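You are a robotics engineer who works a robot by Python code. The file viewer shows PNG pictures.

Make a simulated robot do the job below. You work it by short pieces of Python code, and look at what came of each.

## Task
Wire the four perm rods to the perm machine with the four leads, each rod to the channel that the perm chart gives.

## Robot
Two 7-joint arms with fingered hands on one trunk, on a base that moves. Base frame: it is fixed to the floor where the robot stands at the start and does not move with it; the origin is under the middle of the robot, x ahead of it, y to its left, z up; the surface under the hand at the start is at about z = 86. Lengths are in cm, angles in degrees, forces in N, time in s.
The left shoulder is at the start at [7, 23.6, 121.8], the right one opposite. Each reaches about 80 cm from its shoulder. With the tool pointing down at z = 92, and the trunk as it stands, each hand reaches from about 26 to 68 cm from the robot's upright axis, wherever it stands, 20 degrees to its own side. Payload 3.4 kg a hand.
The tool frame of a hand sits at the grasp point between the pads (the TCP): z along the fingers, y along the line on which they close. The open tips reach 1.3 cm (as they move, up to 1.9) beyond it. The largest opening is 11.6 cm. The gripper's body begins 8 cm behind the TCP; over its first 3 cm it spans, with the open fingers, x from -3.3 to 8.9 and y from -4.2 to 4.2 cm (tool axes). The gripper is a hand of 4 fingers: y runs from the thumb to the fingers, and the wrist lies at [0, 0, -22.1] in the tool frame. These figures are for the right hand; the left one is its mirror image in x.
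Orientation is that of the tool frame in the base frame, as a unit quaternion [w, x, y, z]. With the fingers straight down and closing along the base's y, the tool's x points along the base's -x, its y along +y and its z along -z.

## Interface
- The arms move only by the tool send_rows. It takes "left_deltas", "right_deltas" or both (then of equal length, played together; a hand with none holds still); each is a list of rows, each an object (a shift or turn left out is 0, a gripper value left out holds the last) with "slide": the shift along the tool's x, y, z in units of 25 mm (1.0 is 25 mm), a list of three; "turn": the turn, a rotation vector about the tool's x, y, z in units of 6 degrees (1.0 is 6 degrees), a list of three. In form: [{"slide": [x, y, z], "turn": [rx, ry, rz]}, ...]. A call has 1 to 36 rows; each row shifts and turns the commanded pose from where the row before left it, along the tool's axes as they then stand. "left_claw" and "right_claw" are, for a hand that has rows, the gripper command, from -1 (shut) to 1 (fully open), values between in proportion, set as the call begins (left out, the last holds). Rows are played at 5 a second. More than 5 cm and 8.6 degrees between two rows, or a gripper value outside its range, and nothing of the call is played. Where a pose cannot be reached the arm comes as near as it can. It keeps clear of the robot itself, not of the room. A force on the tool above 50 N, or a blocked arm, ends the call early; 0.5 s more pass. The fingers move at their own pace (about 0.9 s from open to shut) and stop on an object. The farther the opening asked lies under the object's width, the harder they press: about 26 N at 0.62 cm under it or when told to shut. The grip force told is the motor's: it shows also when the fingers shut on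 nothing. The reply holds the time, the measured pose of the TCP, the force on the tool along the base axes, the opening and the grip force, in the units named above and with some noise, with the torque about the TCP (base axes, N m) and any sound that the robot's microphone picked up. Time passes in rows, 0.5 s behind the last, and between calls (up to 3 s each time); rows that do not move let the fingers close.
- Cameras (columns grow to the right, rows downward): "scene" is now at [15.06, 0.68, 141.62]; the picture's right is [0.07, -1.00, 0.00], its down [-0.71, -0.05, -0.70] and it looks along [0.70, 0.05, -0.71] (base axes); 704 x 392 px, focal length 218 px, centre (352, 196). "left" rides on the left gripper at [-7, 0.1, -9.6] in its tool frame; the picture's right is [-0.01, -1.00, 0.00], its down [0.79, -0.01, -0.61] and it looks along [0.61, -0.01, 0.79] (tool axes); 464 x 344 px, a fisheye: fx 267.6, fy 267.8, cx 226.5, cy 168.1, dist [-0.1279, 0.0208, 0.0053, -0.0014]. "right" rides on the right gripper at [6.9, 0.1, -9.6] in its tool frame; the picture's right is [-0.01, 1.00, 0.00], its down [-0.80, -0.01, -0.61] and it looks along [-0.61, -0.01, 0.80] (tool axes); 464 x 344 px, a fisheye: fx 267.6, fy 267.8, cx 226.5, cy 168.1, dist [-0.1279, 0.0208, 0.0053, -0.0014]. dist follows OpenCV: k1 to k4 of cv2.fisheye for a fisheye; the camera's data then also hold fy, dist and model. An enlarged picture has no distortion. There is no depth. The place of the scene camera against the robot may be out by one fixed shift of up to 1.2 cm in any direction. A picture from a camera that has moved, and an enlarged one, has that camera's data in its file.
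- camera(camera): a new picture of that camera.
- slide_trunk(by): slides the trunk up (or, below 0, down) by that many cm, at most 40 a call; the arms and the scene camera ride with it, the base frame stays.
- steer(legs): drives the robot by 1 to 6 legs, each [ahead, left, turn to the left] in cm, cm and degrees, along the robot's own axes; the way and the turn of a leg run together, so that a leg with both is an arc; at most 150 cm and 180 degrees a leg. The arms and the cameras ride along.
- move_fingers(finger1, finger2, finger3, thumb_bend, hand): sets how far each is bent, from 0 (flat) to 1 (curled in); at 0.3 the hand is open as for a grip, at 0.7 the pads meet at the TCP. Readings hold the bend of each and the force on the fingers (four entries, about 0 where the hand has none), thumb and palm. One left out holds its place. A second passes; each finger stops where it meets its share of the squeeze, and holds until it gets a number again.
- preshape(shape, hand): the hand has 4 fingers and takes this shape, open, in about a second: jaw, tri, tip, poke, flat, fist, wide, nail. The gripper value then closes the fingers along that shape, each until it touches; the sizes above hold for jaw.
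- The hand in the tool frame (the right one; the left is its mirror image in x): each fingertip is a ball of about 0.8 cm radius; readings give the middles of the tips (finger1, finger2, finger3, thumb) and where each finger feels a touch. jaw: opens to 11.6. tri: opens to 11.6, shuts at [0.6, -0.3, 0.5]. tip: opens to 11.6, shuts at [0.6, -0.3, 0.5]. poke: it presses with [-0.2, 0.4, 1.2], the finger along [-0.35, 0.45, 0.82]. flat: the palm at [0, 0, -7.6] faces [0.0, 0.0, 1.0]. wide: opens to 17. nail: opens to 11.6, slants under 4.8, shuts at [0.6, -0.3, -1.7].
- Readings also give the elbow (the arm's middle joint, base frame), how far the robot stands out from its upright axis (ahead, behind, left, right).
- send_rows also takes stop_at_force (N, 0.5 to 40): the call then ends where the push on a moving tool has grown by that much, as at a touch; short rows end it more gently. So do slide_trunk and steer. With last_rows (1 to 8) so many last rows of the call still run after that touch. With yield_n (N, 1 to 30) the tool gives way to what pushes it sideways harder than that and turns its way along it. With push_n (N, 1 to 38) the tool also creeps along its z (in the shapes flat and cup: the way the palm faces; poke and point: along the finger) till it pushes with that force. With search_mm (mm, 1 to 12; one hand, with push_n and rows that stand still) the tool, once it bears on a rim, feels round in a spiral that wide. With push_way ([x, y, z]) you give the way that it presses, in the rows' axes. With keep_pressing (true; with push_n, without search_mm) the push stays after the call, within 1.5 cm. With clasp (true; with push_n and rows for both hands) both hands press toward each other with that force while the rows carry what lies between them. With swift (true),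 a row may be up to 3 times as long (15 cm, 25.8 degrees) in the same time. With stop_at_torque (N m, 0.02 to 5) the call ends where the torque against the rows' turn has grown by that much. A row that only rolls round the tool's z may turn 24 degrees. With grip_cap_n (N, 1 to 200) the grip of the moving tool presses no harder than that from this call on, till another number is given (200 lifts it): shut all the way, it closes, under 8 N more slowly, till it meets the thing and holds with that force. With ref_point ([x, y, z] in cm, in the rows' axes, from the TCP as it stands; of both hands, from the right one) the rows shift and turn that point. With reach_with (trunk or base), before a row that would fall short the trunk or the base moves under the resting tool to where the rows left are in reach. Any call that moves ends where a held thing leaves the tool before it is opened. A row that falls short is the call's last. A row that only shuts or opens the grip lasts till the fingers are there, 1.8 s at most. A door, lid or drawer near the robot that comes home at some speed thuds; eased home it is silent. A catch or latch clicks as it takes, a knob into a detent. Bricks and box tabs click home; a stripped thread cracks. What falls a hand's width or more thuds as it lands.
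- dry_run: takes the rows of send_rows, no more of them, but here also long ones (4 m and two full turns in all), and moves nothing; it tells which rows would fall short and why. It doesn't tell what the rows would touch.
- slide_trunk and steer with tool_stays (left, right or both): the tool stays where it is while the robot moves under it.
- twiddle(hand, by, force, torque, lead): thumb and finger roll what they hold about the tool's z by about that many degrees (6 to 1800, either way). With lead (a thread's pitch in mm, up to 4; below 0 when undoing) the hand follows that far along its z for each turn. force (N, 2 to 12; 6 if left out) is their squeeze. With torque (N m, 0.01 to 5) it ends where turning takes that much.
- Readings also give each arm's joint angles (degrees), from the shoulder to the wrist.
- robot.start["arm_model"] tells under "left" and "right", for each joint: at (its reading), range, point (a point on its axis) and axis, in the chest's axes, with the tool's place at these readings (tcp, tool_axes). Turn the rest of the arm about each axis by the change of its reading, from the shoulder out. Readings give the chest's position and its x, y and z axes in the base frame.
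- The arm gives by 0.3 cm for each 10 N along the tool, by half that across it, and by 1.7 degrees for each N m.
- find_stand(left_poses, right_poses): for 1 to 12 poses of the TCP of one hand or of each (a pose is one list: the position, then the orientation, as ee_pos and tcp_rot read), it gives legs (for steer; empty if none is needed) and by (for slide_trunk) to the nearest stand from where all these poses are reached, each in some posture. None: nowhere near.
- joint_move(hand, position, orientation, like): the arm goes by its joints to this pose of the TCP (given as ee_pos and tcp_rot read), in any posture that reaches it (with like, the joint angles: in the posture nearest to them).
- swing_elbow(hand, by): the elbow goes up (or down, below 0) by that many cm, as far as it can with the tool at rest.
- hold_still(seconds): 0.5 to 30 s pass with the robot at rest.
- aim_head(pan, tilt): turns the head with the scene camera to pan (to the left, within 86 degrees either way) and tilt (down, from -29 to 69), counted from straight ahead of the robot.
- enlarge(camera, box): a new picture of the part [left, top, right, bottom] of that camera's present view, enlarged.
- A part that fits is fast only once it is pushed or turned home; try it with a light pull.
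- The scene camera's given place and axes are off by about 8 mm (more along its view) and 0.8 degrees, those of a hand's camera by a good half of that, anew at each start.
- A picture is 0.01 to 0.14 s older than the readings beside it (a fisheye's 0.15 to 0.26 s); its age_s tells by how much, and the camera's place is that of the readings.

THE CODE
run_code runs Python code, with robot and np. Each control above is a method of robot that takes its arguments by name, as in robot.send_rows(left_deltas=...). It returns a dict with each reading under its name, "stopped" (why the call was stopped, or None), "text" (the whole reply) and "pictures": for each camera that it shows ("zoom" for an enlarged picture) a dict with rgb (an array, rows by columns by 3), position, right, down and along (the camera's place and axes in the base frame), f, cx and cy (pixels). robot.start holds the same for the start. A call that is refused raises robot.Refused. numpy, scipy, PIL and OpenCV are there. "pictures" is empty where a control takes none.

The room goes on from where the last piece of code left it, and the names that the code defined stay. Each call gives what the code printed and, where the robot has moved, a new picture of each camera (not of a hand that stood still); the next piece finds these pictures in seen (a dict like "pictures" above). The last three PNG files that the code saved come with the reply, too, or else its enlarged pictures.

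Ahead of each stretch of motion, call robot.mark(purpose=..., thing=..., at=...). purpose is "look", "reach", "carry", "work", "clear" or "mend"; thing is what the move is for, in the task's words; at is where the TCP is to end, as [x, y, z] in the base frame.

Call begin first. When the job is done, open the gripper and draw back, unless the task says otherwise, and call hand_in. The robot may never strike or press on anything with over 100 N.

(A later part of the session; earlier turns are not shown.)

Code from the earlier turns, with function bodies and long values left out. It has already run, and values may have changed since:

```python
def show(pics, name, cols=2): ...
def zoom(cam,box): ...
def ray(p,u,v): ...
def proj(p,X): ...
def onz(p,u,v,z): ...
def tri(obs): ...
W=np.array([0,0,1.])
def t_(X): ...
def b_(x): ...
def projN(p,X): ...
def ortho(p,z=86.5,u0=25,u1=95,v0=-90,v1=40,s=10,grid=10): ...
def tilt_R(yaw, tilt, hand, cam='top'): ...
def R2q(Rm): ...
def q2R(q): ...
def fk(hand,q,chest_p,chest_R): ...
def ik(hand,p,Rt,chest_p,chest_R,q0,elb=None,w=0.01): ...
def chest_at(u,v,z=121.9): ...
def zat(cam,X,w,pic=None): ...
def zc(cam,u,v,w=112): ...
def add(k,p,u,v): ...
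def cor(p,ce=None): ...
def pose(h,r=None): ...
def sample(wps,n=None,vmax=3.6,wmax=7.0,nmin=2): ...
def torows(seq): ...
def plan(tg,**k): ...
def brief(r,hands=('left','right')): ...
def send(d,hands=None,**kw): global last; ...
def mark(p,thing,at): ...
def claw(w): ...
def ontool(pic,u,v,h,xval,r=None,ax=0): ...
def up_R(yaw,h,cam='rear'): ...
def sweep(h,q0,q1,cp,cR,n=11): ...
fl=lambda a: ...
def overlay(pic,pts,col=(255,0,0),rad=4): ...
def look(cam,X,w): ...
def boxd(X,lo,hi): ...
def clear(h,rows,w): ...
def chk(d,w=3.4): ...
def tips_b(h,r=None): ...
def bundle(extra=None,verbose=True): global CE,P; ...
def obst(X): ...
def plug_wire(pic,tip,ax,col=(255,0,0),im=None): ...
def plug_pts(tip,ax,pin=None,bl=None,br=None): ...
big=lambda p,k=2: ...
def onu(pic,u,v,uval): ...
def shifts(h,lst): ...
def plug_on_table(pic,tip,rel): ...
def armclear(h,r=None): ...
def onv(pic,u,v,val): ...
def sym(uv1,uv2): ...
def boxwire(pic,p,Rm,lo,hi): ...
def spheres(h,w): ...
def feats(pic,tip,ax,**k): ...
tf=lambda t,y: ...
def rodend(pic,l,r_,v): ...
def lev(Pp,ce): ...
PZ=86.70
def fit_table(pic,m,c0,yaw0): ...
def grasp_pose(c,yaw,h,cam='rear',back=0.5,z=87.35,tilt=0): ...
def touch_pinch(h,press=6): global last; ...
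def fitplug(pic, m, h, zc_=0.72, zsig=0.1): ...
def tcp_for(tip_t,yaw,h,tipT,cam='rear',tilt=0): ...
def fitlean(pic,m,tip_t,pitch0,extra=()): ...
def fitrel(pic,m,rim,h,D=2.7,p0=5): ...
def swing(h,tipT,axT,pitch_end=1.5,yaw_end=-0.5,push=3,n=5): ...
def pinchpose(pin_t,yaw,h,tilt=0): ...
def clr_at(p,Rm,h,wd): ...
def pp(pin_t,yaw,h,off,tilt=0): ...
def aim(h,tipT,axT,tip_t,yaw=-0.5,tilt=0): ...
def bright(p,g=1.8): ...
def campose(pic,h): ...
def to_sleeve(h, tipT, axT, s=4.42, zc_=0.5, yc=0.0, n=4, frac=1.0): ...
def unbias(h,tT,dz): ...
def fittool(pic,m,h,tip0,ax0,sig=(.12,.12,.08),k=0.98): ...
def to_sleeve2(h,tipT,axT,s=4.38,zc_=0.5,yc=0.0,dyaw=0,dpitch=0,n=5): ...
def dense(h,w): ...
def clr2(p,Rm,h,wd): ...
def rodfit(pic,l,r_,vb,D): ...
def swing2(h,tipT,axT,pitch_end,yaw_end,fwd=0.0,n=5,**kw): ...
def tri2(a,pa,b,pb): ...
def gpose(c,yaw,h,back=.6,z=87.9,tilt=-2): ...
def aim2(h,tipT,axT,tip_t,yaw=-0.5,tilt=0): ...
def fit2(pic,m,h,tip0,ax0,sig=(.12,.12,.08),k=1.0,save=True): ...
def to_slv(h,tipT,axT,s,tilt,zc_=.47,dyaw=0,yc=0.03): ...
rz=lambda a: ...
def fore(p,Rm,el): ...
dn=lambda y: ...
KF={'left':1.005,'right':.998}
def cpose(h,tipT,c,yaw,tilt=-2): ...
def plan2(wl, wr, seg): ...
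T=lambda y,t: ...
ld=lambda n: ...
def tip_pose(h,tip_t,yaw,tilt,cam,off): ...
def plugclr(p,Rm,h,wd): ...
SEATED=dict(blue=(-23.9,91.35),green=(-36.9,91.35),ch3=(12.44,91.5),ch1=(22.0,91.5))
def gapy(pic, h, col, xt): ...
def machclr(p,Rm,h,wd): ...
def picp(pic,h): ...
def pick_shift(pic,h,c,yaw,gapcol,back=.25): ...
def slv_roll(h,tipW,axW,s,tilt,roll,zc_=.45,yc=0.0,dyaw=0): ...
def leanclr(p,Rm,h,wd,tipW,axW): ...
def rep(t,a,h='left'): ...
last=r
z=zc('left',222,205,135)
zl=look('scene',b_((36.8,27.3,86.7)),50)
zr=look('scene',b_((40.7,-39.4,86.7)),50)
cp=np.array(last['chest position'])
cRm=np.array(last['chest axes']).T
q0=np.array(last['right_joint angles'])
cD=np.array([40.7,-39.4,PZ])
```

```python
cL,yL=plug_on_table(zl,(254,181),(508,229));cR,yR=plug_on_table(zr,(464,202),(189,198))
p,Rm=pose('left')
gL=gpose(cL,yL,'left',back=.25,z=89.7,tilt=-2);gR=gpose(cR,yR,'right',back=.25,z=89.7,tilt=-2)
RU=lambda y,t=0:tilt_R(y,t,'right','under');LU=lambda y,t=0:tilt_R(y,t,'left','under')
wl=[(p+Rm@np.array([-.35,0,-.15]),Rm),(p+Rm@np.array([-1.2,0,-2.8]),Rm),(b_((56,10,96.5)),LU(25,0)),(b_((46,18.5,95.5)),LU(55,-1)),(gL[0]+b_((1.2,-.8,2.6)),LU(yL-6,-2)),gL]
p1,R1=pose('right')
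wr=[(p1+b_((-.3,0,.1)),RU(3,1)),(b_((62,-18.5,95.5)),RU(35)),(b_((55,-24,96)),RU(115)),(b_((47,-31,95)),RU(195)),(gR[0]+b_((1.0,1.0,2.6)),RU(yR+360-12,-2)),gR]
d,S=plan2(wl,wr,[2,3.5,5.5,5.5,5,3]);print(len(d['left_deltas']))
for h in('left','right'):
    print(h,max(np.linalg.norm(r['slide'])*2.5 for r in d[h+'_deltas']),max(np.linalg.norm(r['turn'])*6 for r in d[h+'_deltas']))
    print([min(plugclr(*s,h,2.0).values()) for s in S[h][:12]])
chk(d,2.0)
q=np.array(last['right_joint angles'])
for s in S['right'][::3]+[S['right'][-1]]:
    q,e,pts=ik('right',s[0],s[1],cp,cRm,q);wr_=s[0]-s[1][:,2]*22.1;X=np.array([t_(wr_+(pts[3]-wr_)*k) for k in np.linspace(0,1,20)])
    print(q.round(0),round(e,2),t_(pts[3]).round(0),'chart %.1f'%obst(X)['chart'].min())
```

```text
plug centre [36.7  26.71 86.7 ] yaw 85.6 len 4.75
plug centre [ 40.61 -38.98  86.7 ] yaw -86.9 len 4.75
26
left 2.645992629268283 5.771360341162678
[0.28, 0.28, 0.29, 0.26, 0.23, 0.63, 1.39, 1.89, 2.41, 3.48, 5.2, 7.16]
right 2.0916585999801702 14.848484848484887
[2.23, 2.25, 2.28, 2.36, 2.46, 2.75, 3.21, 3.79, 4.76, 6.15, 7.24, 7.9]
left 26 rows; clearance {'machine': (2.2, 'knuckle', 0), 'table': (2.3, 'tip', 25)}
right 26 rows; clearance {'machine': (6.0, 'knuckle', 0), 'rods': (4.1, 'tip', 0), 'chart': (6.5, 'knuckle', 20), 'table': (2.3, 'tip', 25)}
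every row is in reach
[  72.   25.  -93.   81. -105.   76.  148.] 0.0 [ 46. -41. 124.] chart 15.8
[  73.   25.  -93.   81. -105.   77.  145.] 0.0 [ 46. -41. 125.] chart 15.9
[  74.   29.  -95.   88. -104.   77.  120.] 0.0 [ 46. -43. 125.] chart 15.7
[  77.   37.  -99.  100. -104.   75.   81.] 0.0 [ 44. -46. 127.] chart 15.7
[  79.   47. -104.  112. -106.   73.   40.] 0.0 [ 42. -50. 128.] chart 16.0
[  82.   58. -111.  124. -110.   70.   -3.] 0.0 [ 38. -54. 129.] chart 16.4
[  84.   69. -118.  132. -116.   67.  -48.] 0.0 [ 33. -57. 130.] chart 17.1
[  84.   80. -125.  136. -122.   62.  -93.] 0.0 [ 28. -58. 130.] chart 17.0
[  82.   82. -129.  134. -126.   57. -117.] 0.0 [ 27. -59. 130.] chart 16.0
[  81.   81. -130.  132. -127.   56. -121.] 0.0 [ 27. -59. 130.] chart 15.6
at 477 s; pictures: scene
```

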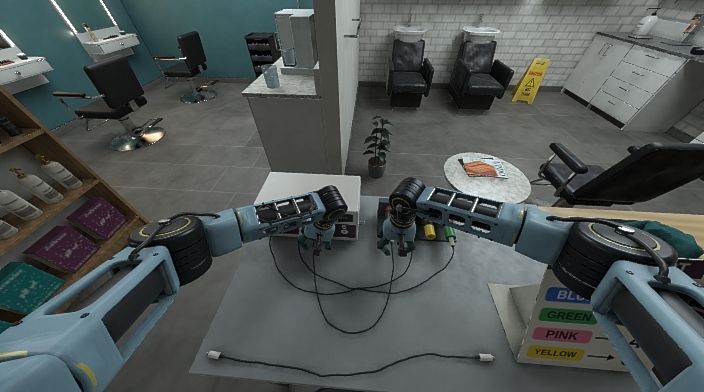

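```python
mark('reach','lead',gL[0]-2.2*W)
r=send(d,swift=True,left_claw=claw(1.95),right_claw=claw(1.9));armclear('right')
zL=zc('left',222,170,170);zL['Rm']=pose('left')[1];zR=zc('right',222,170,170);zR['Rm']=pose('right')[1]
show([big(bright(zL,1.3),2),big(bright(zR,1.2),2)],'a.png',2)
```

```text
t 482.8 stopped None
left tcp [36.52 24.62 89.79] z [-0.   -0.03 -1.  ] y [ 1.   -0.07 -0.  ] F [0.1  0.28 0.9 ] T [0.02 0.   0.01] w 1.88 grip 0.1
   tips [[-1.94, 1.71, 0.41], [1.9, 1.82, 0.49], [1.87, -1.81, 0.48], [-1.86, -1.76, 0.43]] ff [0.0, 0.0, 0.1, 0.0, 0.0, 0.0] bend [0.64, 0.63, 0.63, 0.64]
   q [30.0, 95.5, -84.2, 136.2, 49.5, -50.3, 51.2] elbow [ 21.93  42.71 132.06]
right tcp [ 40.42 -36.96  89.73] z [-0.01  0.04 -1.  ] y [ 1.    0.05 -0.  ] F [-0.35 -0.41 -0.9 ] T [ 0.02  0.02 -0.02] w 1.88 grip 0.0
   tips [[1.96, 1.66, 0.37], [-1.92, 1.77, 0.38], [-1.93, -1.79, 0.45], [1.82, -1.69, 0.49]] ff [0.0, 0.0, 0.1, 0.0, 0.1, 0.0] bend [0.64, 0.64, 0.63, 0.64]
   q [81.6, 82.2, -129.7, 133.0, -126.6, 56.3, -121.3] elbow [ 27.16 -58.76 129.4 ]
  | left joints allow a turn about the tool's z of: [220.0, -120.0]
  | right joints allow a turn about the tool's z of: [290.0, -50.0]
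  | chest position: [16.5, -2.83, 132.13]
  | stops so far: 1, the hardest at 54 N
forearm axis to chart 15.5
at 483 s; pictures: scene, right, left, a.png
```

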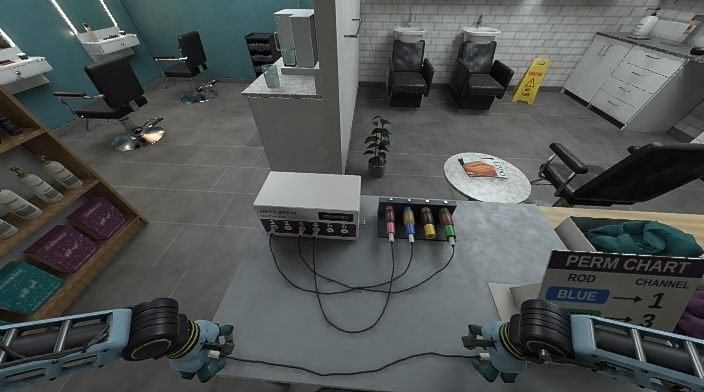

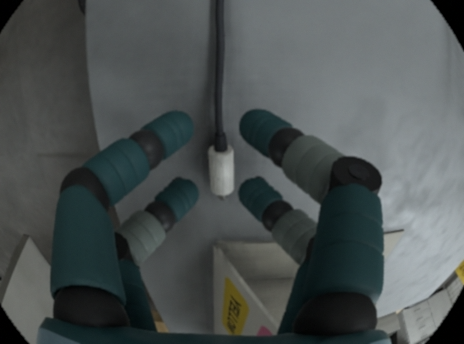

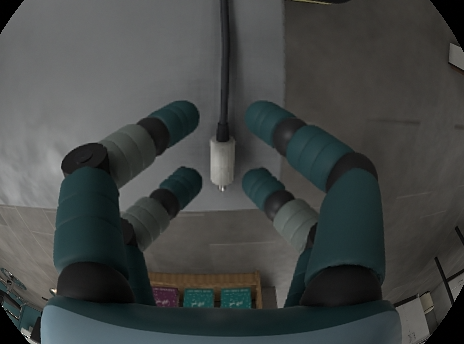

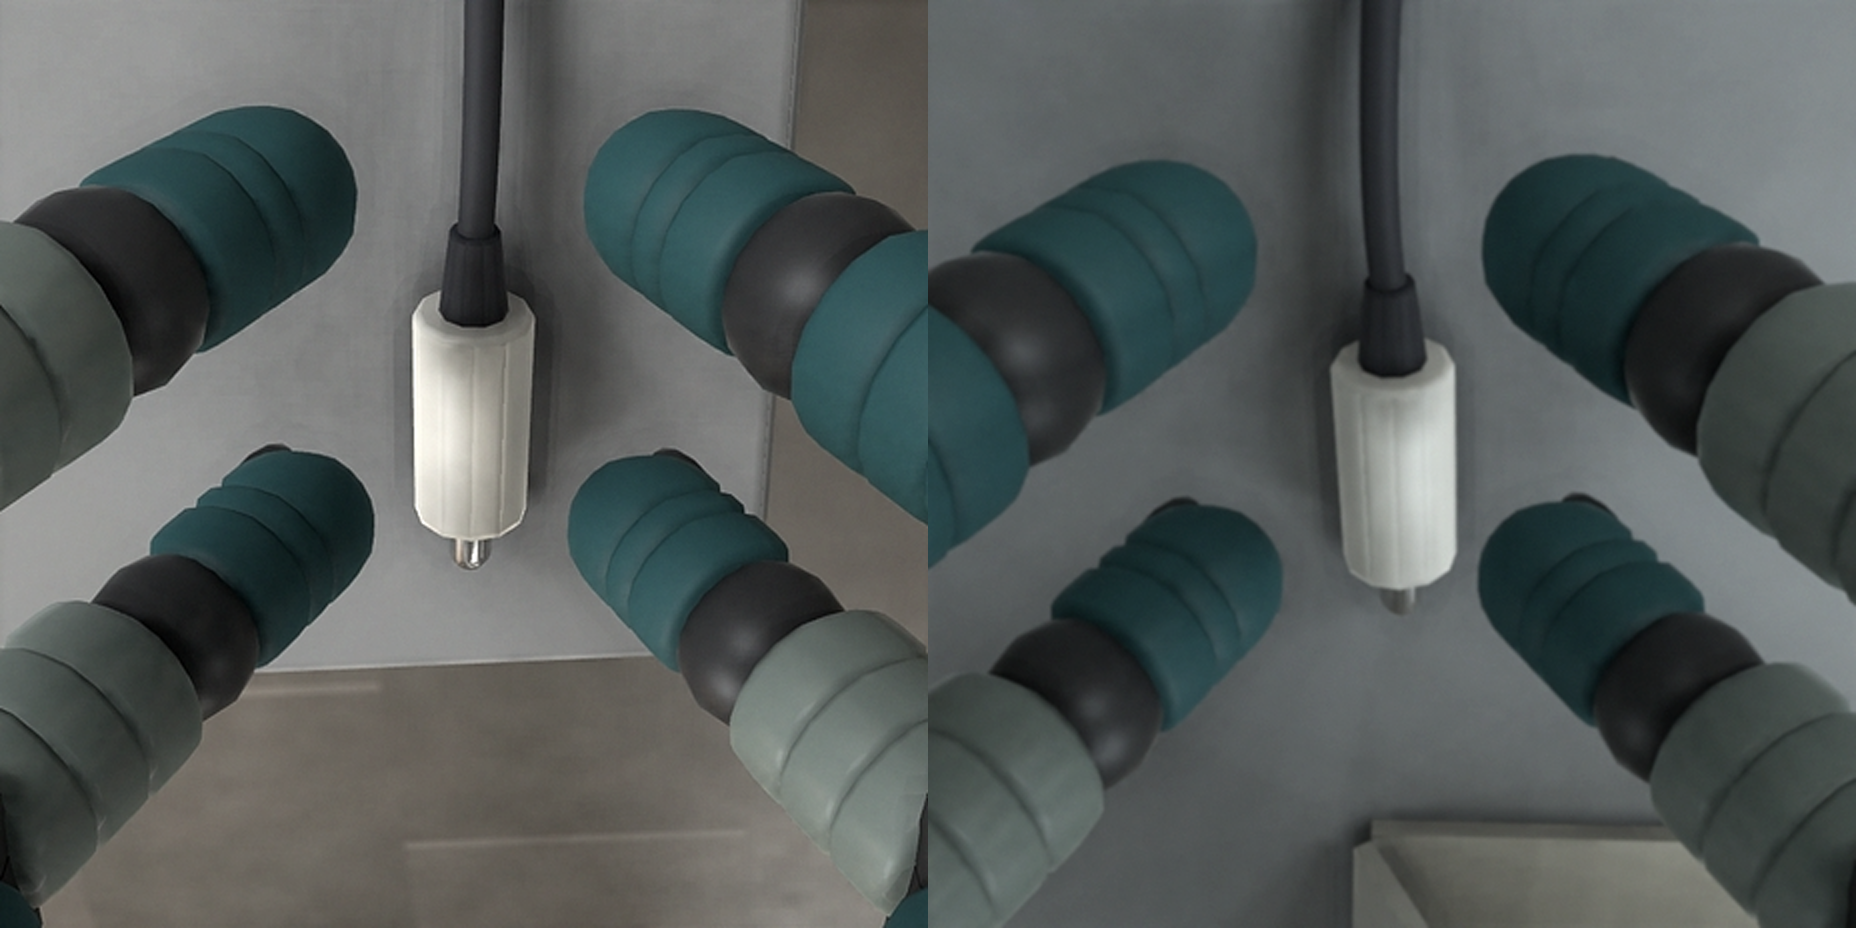

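```python
m=dict(front_v=270,back_w=174,back_l=206,back_r=267.5,front_l=207.5,front_r=263.5,rel_u=237.5,pin_v=285.5,pin_u=235.3)
cL,yL=fit_table(zL,m,cL,yL);sx,sy=pick_shift(zL,'left',cL,yL,235.7,back=.5)
m=dict(front_v=294.5,back_w=200,back_l=201,back_r=264,front_l=207.5,front_r=264,rel_u=229.5,pin_v=307.5,pin_u=235)
cR,yR=fit_table(zR,m,cR,yR);pick_shift(zR,'right',cR,yR,226,back=.5)
p,Rm=pose('left');R2=tilt_R(yL,-1,'left','under')
pin=p+Rm@np.array([1.9+sx,sy,.5]);p2=pin-R2@np.array([1.9,0,.5]);p2[2]=87.85;print(t_(p2))
d=plan({'left':[(p2,R2)]},vmax=.9,wmax=3)
r=send(d,left_claw=claw(1.75))
z=zc('left',222,200,135);z['Rm']=pose('left')[1];zL=z
show([big(bright(z,1.1),2)],'a.png',1)
```

```text
centre [36.46 26.6 ] yaw 85.1 [ 2.6 -1.  -0.1  0.4  0.1 -0.  -0.2 -1.4 -0.2]
pinch point in tool [1.62 0.02 2.93] gap y 0.00 -> shift x -0.28 y 0.02
centre [ 40.66 -39.16] yaw -87.0 [ 2.  -1.2 -0.1 -0.9 -0.2 -0.7  0.9 -0.7  1.1]
pinch point in tool [-1.95  0.17  3.07] gap y 0.06 -> shift x -0.05 y 0.12
[36.49 24.33 87.85]
t 484.0 stopped None
left tcp [36.41 24.35 87.76] z [-0.   -0.02 -1.  ] y [ 1.   -0.08 -0.  ] F [-1.17 -0.02  0.9 ] T [-0.01  0.    0.01] w 1.69 grip 0.1
   tips [[-1.94, 1.71, 0.41], [1.9, 1.73, 0.53], [1.92, -1.71, 0.46], [-1.85, -1.7, 0.51]] ff [0.0, 0.0, 0.1, 0.0, 0.0, 0.0] bend [0.64, 0.64, 0.64, 0.64]
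   q [28.7, 91.5, -85.2, 133.3, 46.0, -50.5, 53.1] elbow [ 22.98  43.24 130.33]
  | left joints allow a turn about the tool's z of: [220.0, -110.0]
  | chest position: [16.5, -2.83, 132.13]
  | stops so far: 1, the hardest at 54 N
at 484 s; pictures: scene, left, a.png
```

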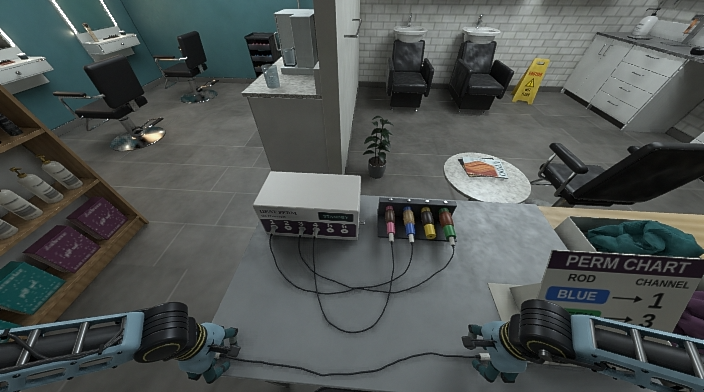

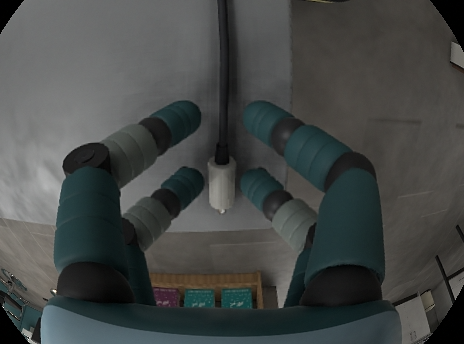

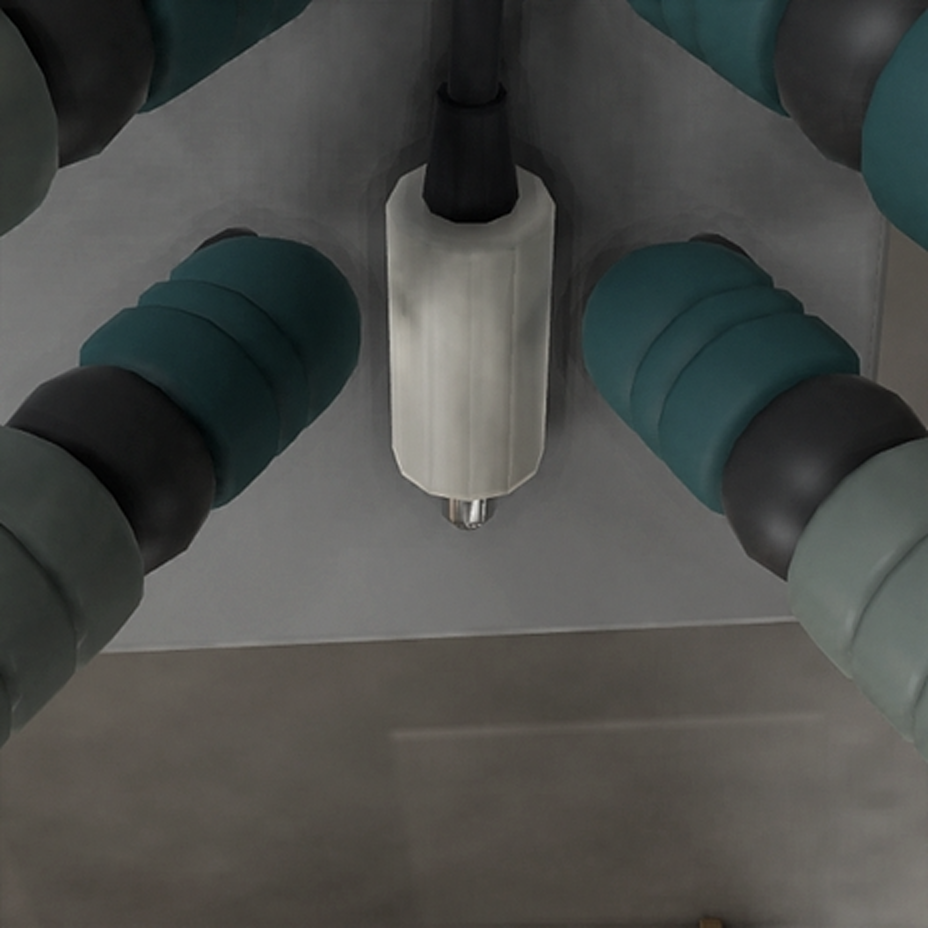

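```python
r=send({'left_deltas':[{}]+shifts('left',[(0,0,-.11)]*8)},left_claw=claw(1.6),stop_at_force=3.5)
z1=zc('left',222,200,135)
r=send({'left_deltas':[{},{},{}]},push_n=5.5)
z=zc('left',222,200,135);z['Rm']=pose('left')[1];zL=z
show([big(bright(z1,1.1),2),big(bright(z,1.1),2)],'a.png',2)
```

```text
t 485.9 stopped stopped in row 7 (left hand): the force on the tool changed by as much as was asked; the commanded pose now lies on the row's line, as far along as the tool got
left tcp [36.38 24.31 87.55] z [-0.   -0.02 -1.  ] y [ 1.   -0.08  0.  ] F [-0.37  0.45  1.2 ] T [-0.01 -0.03 -0.02] w 1.57 grip 0.0
   tips [[-1.94, 1.71, 0.41], [1.83, 1.67, 0.5], [1.84, -1.64, 0.51], [-1.85, -1.67, 0.52]] ff [0.1, 1.1, 0.3, 0.0, 0.1, 0.1] bend [0.64, 0.64, 0.64, 0.65]
   q [28.4, 90.8, -85.3, 132.8, 45.0, -50.6, 53.7] elbow [ 22.84  42.84 130.06]
  | left_touch: [-, [2.24, 1.75, 1.4], [2.33, -1.77, 1.36], -]
  | left joints allow a turn about the tool's z of: [220.0, -110.0]
  | chest position: [16.51, -2.84, 132.13]
  | stops so far: 1, the hardest at 54 N
  | stopped in row 7 (left hand): the force on the tool changed by as much as was asked; the commanded pose now lies on the row's line, as far along as the tool got
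t 487.0 stopped None
left tcp [36.4  24.19 87.3 ] z [-0.   -0.02 -1.  ] y [ 1.   -0.08 -0.  ] F [0.58 1.07 7.7 ] T [ 0.18 -0.04 -0.01] w 1.61 grip 0.0
   tips [[-1.94, 1.71, 0.41], [1.97, 1.5, 0.39], [1.92, -1.64, 0.36], [-1.85, -1.67, 0.52]] ff [0.1, 5.1, 2.4, 0.0, 0.0, 0.1] bend [0.64, 0.65, 0.65, 0.65]
   q [28.3, 90.5, -85.3, 132.6, 44.7, -50.7, 54.0] elbow [ 22.84  42.84 130.06]
  | left_mean force: [0.22, 0.37, 3.62]
  | left_touch: [-, [2.22, 1.71, 1.43], [2.26, -1.62, 1.47], -]
  | right_mean force: [0.13, 0.0, 0.18]
  | left joints allow a turn about the tool's z of: [220.0, -110.0]
  | chest position: [16.45, -2.98, 132.14]
  | stops so far: 1, the hardest at 54 N
at 487 s; pictures: scene, left, a.png
```

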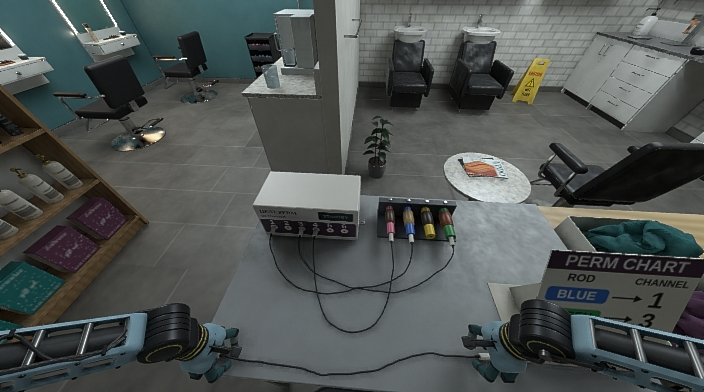

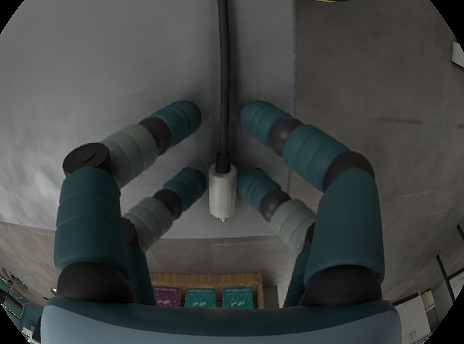

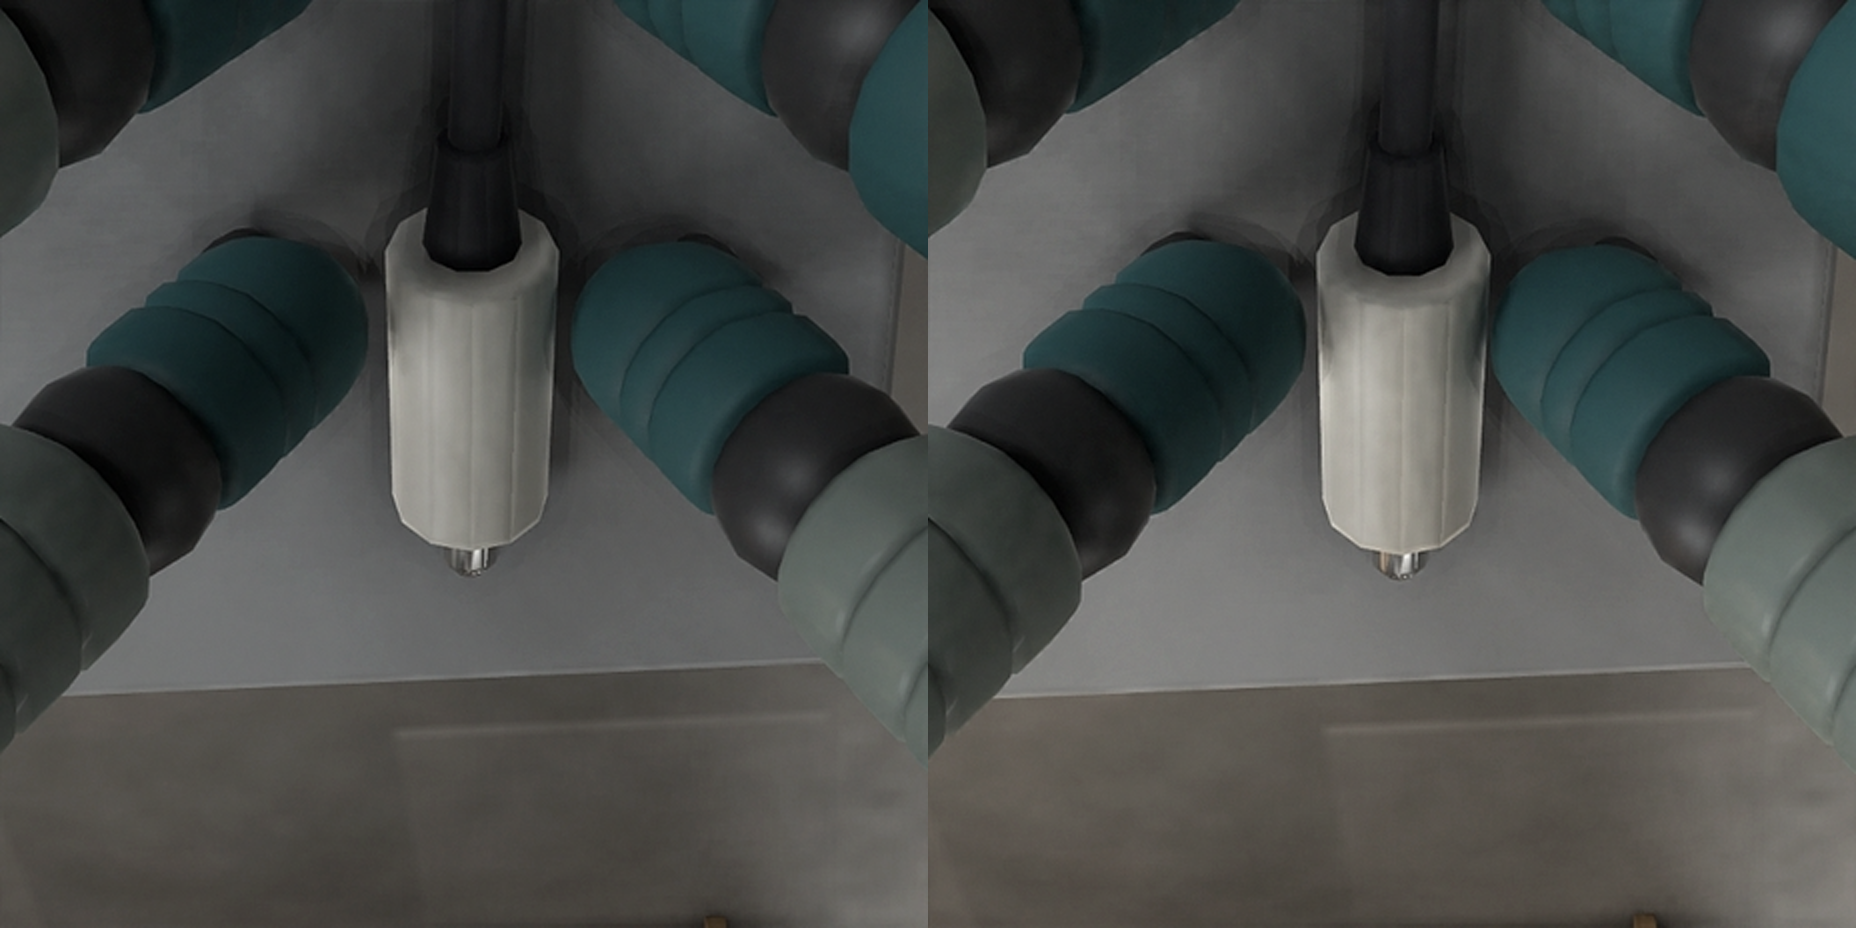

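```python
r=robot.move_fingers(hand='left',finger2=.725,finger3=.725);last=r;brief(r,['left'])
z=zc('left',222,200,135);z['Rm']=pose('left')[1];zL=z
show([big(bright(z,1.1),2)],'a.png',1)
```

```text
t 488.1 stopped None
left tcp [36.41 24.16 87.34] z [-0.   -0.02 -1.  ] y [ 1.   -0.08 -0.  ] F [0.21 1.52 9.1 ] T [ 0.19 -0.01 -0.04] w 1.75 grip 7.7
   tips [[-1.94, 1.71, 0.41], [1.88, 1.31, 0.51], [1.84, -1.22, 0.55], [-1.85, -1.67, 0.52]] ff [0.0, 7.5, 8.1, 0.1, 0.0, 0.1] bend [0.64, 0.67, 0.67, 0.65]
   q [28.3, 90.6, -85.3, 132.7, 44.7, -50.8, 54.0] elbow [ 22.84  42.84 130.06]
  | left_mean force: [0.29, 1.14, 8.3]
  | left_touch: [-, [2.01, 1.05, 1.0], [2.09, -0.97, 0.99], -]
  | right_mean force: [-0.05, 0.21, -0.04]
  | chest position: [16.45, -2.99, 132.14]
  | stops so far: 1, the hardest at 54 N
at 488 s; pictures: scene, a.png
```

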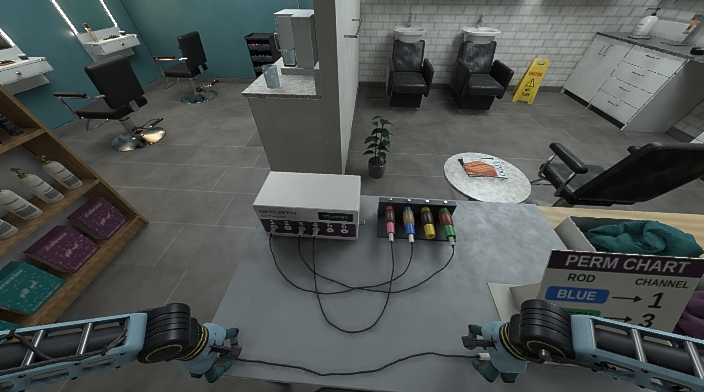

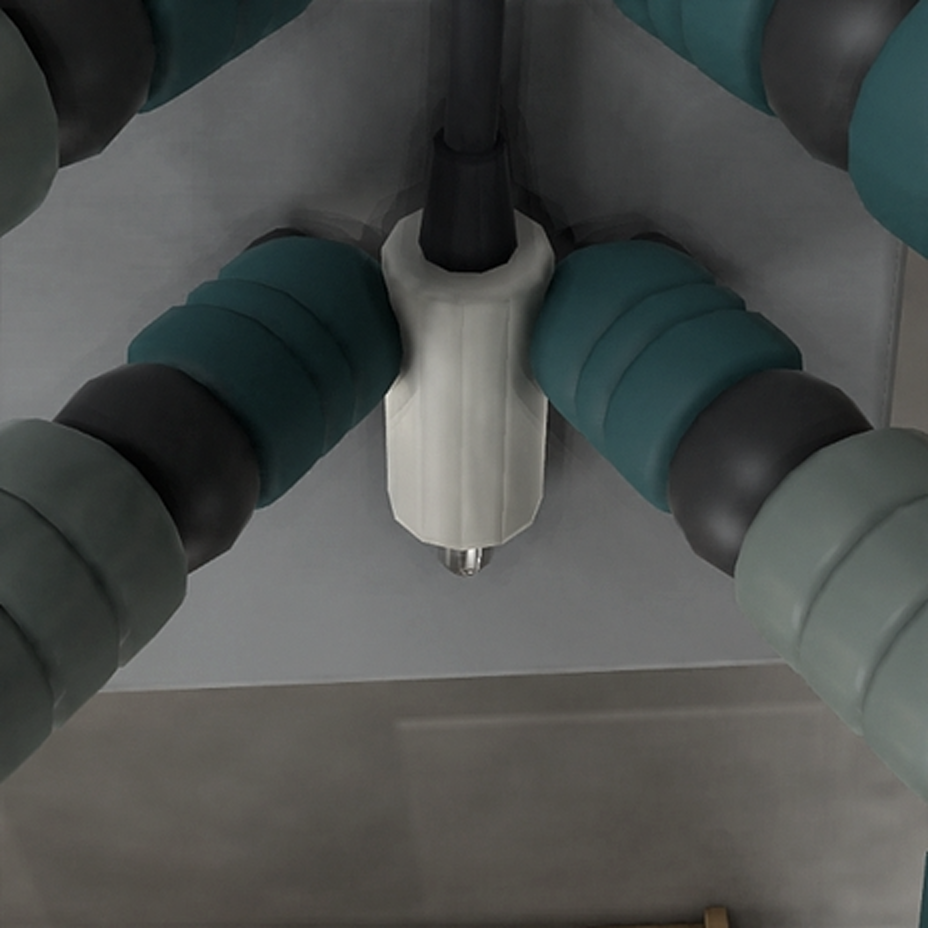

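```python
mark('carry','lead',b_((65.5,-1.96,92.3)))
r=send({'left_deltas':shifts('left',[(0,0,.15),(0,0,.2),(0,0,.3),(0,-.1,.45),(0,-.1,.4)])})
ff=r['left_finger forces']
if r['stopped'] is None and 1.5<min(ff[1:3])<5:
    r=robot.move_fingers(hand='left',finger2=.74,finger3=.74);last=r;brief(r,['left'])
z=zc('left',222,200,135);z['Rm']=pose('left')[1];zL=z
show([big(bright(z,1.1),2)],'a.png',1)
```

```text
t 488.8 stopped stopped in row 2 (left hand): the held thing left the tool; the commanded pose is now the measured one
left tcp [36.45 24.13 87.51] z [-0.   -0.01 -1.  ] y [ 1.   -0.08 -0.  ] F [ 0.24 -1.14  2.7 ] T [ 0.07 -0.04 -0.01] w 1.75 grip 3.1
   tips [[-1.94, 1.71, 0.41], [1.89, 1.25, 0.58], [1.92, -1.29, 0.63], [-1.85, -1.67, 0.52]] ff [0.0, 2.7, 3.4, 0.0, 0.1, 0.0] bend [0.64, 0.66, 0.66, 0.65]
   q [28.4, 90.7, -85.2, 132.9, 44.7, -51.1, 54.0] elbow [ 22.84  42.84 130.06]
  | left_touch: [-, [1.91, 0.72, 0.64], [2.02, -0.95, 1.06], -]
  | left joints allow a turn about the tool's z of: [220.0, -110.0]
  | chest position: [16.48, -2.95, 132.12]
  | stops so far: 1, the hardest at 54 N
  | stopped in row 2 (left hand): the held thing left the tool; the commanded pose is now the measured one
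at 489 s; pictures: scene, a.png
```

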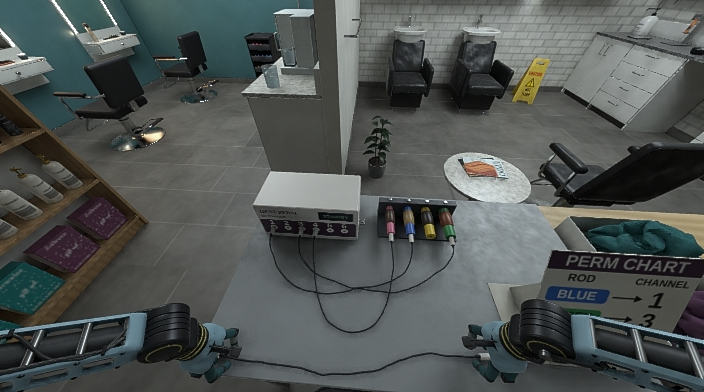

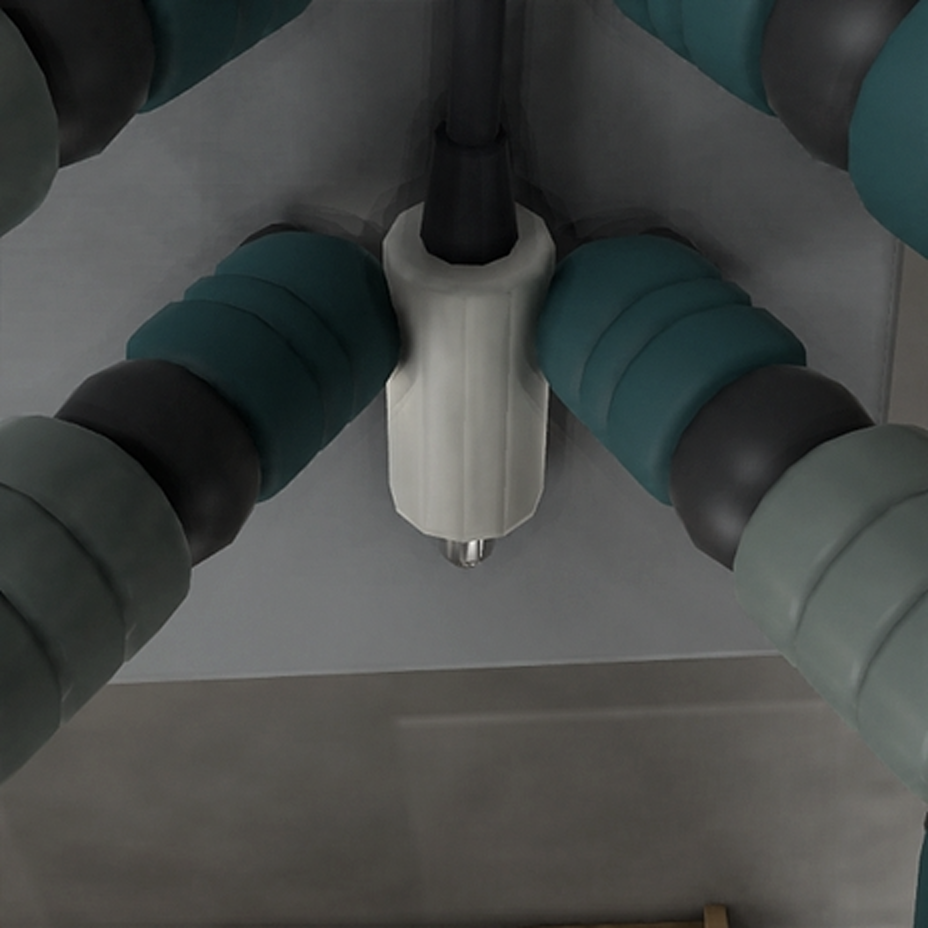

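```python
r=robot.move_fingers(hand='left',finger2=.74,finger3=.74);last=r;brief(r,['left'])
r=send({'left_deltas':shifts('left',[(0,0,.15),(0,0,.25),(0,-.1,.45),(0,-.1,.4)])})
z=zc('left',222,200,135);z['Rm']=pose('left')[1];zL=z
show([big(bright(z,1.1),2)],'a.png',1)
```

```text
t 489.7 stopped None
left tcp [36.45 24.12 87.49] z [-0.   -0.01 -1.  ] y [ 1.   -0.08 -0.  ] F [-0.42 -0.6   3.7 ] T [ 0.07 -0.01  0.04] w 1.75 grip 8.5
   tips [[-1.94, 1.71, 0.41], [1.88, 1.23, 0.5], [1.87, -1.17, 0.48], [-1.85, -1.67, 0.52]] ff [0.1, 8.6, 8.0, 0.0, 0.0, 0.1] bend [0.64, 0.67, 0.67, 0.65]
   q [28.4, 90.6, -85.2, 132.9, 44.7, -51.2, 54.1] elbow [ 22.84  42.84 130.06]
  | left_mean force: [0.58, -0.1, 3.03]
  | left_touch: [-, [1.9, 0.7, 0.75], [1.91, -0.81, 0.74], -]
  | right_mean force: [-0.25, 0.02, -0.21]
  | chest position: [16.46, -2.94, 132.13]
  | stops so far: 1, the hardest at 54 N
t 490.9 stopped None
left tcp [36.42 24.09 88.54] z [-0.   -0.01 -1.  ] y [ 1.   -0.08 -0.  ] F [ 0.6  -0.42 -0.2 ] T [-0.03  0.02 -0.02] w 1.75 grip 7.0
   tips [[-1.94, 1.71, 0.41], [1.88, 1.23, 0.5], [1.87, -1.17, 0.48], [-1.85, -1.67, 0.52]] ff [0.2, 7.4, 7.3, 0.1, 0.0, 0.1] bend [0.64, 0.67, 0.67, 0.65]
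   q [28.9, 92.3, -84.4, 135.1, 46.0, -52.1, 53.7] elbow [ 22.72  42.95 130.71]
  | left_touch: [-, [1.89, 0.72, 0.59], [1.87, -0.67, 0.58], -]
  | left joints allow a turn about the tool's z of: [220.0, -110.0]
  | chest position: [16.41, -2.86, 132.14]
  | stops so far: 1, the hardest at 54 N
at 491 s; pictures: scene, left, a.png
```

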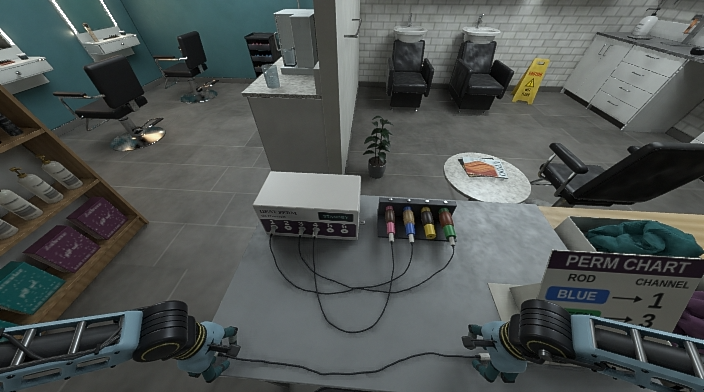

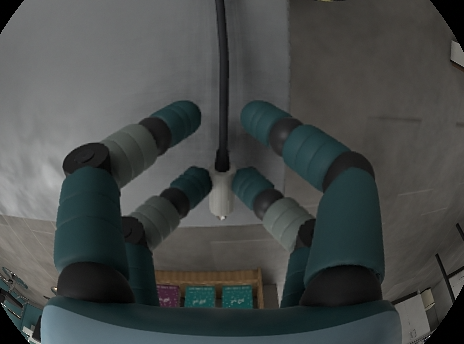

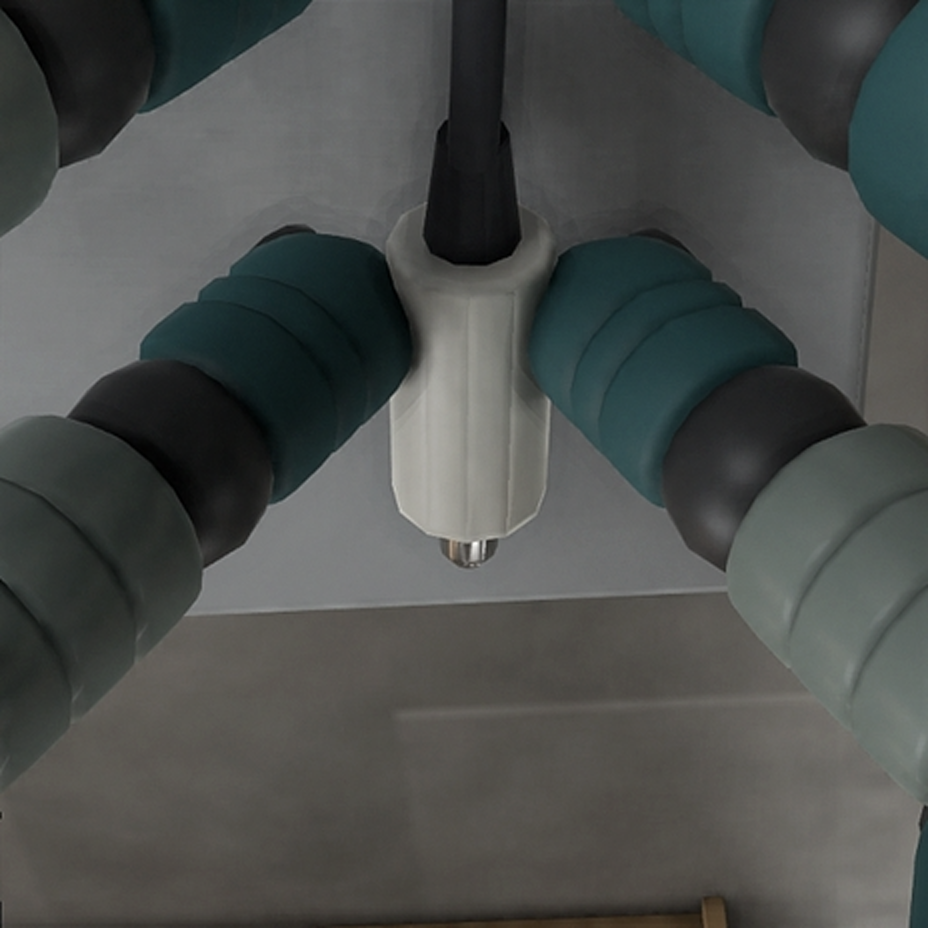

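```python
m=dict(front_v=271.5,back_w=148,back_l=193,back_r=279.5,front_l=196,front_r=274,rel_u=237,pin_v=285,pin_u=234.3)
tT,aT=fit2(zL,m,'left',np.array([5.1,0,.7]),np.array([1.,0,0]),sig=(.3,.15,.1),k=KF['left']);rep(tT,aT)
H6=np.array([71.6,-1.96,91.5])
g=aim2('left',tT,aT,H6+[-1.3,0,0],-0.5,1)
gi=aim2('left',tT,aT,H6+[.3,0,0],-0.5,1);print('at socket',t_(gi[0]),machclr(*gi,'left',1.7),plugclr(*gi,'left',1.7))
wl=[(b_((37.8,22.3,92.5)),LU(80,-1)),(b_((45,14.5,98.5)),LU(55,0)),(b_((55,4.5,99)),LU(22,0)),(b_((62.3,-1.2,95.2)),LU(2,1)),g]
d=plan({'left':wl},vmax=2.4,wmax=5.5);print(t_(g[0]),len(d['left_deltas']));chk(d,1.7)
seq=sample([pose('left')]+wl,vmax=2.4,wmax=5.5)
print([min(plugclr(*s,'left',1.7).values()) for s in seq[-8:]]);print([t_(s[0]+s[1]@tT).round(1).tolist() for s in seq[-6:]])
```

```text
tipT [ 4.83 -0.01  0.79] axT [ 1.    0.01 -0.03] pitch 0.8 yaw 84.8 sleeveT [ 0.48 -0.04  0.9 ] res [ 2.3 -0.8  0.2  0.2  0.4 -0.6 -0.2 -1.4  0.1 -0.9 -0.1  0.9]
   axis at pinch [ 1.9  -0.03  0.86] s 2.93
at socket [67.06 -1.96 92.21] {'machine': 1.34} {'blue': 15.25, 'green': 28.03, 'ch3': 8.04, 'ch1': 17.19, 'pink': 9.05, 'ch4': 3.98}
[65.46 -1.96 92.21] 24
left 24 rows; clearance {'machine': (2.9, 'body', 23), 'rods': (9.0, 'knuckle', 23), 'table': (1.7, 'tip', 0)}
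every row is in reach
[10.53, 9.3, 8.27, 7.54, 6.6, 5.3, 4.3, 4.0]
[[64.2, 1.3, 96.5], [65.8, -0.1, 95.4], [67.3, -1.1, 94.4], [68.8, -1.6, 93.0], [69.9, -1.9, 91.9], [70.3, -2.0, 91.5]]
at 491 s; pictures: scene, fit.png
```

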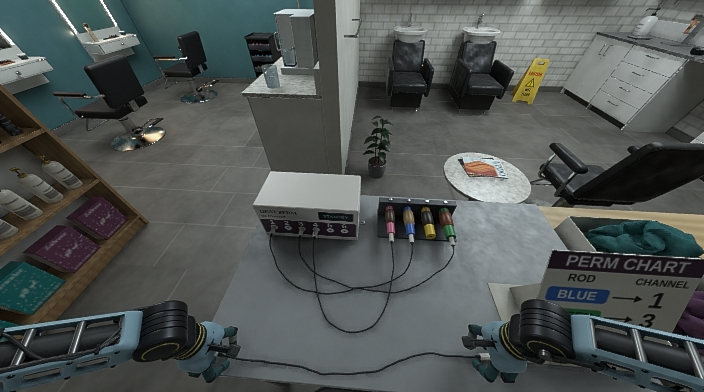

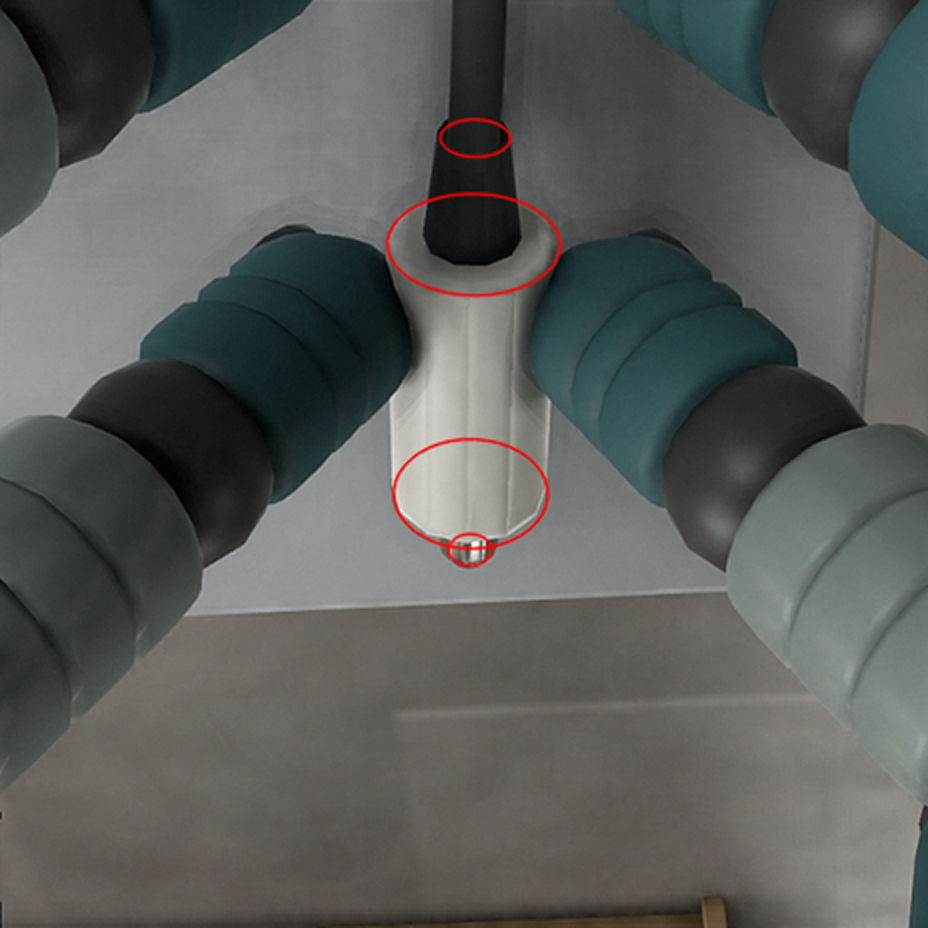

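```python
mark('carry','lead',g[0])
r=send(d)
z=zc('left',222,215,135);z['Rm']=pose('left')[1];zL=z
show([big(bright(z,1.3),2)],'a.png',1)
```

```text
t 496.9 stopped None
left tcp [65.48 -1.93 92.34] z [ 0.02  0.   -1.  ] y [ 0. -1. -0.] F [ 0.06 -0.44 -0.7 ] T [ 0.01 -0.    0.04] w 1.73 grip 6.9
   tips [[-1.94, 1.71, 0.41], [1.88, 1.23, 0.5], [1.87, -1.17, 0.48], [-1.85, -1.67, 0.52]] ff [0.0, 6.9, 7.2, 0.0, 0.1, 0.0] bend [0.64, 0.67, 0.67, 0.65]
   q [60.3, 17.9, -78.6, 73.4, 61.3, -82.7, -35.3] elbow [ 45.19  20.91 119.45]
  | left_touch: [-, [1.83, 0.63, 0.71], [1.92, -0.63, 0.75], -]
  | left joints allow a turn about the tool's z of: [140.0, -240.0]
  | chest position: [16.73, -2.96, 132.31]
  | stops so far: 1, the hardest at 54 N
at 497 s; pictures: scene, left, a.png
```

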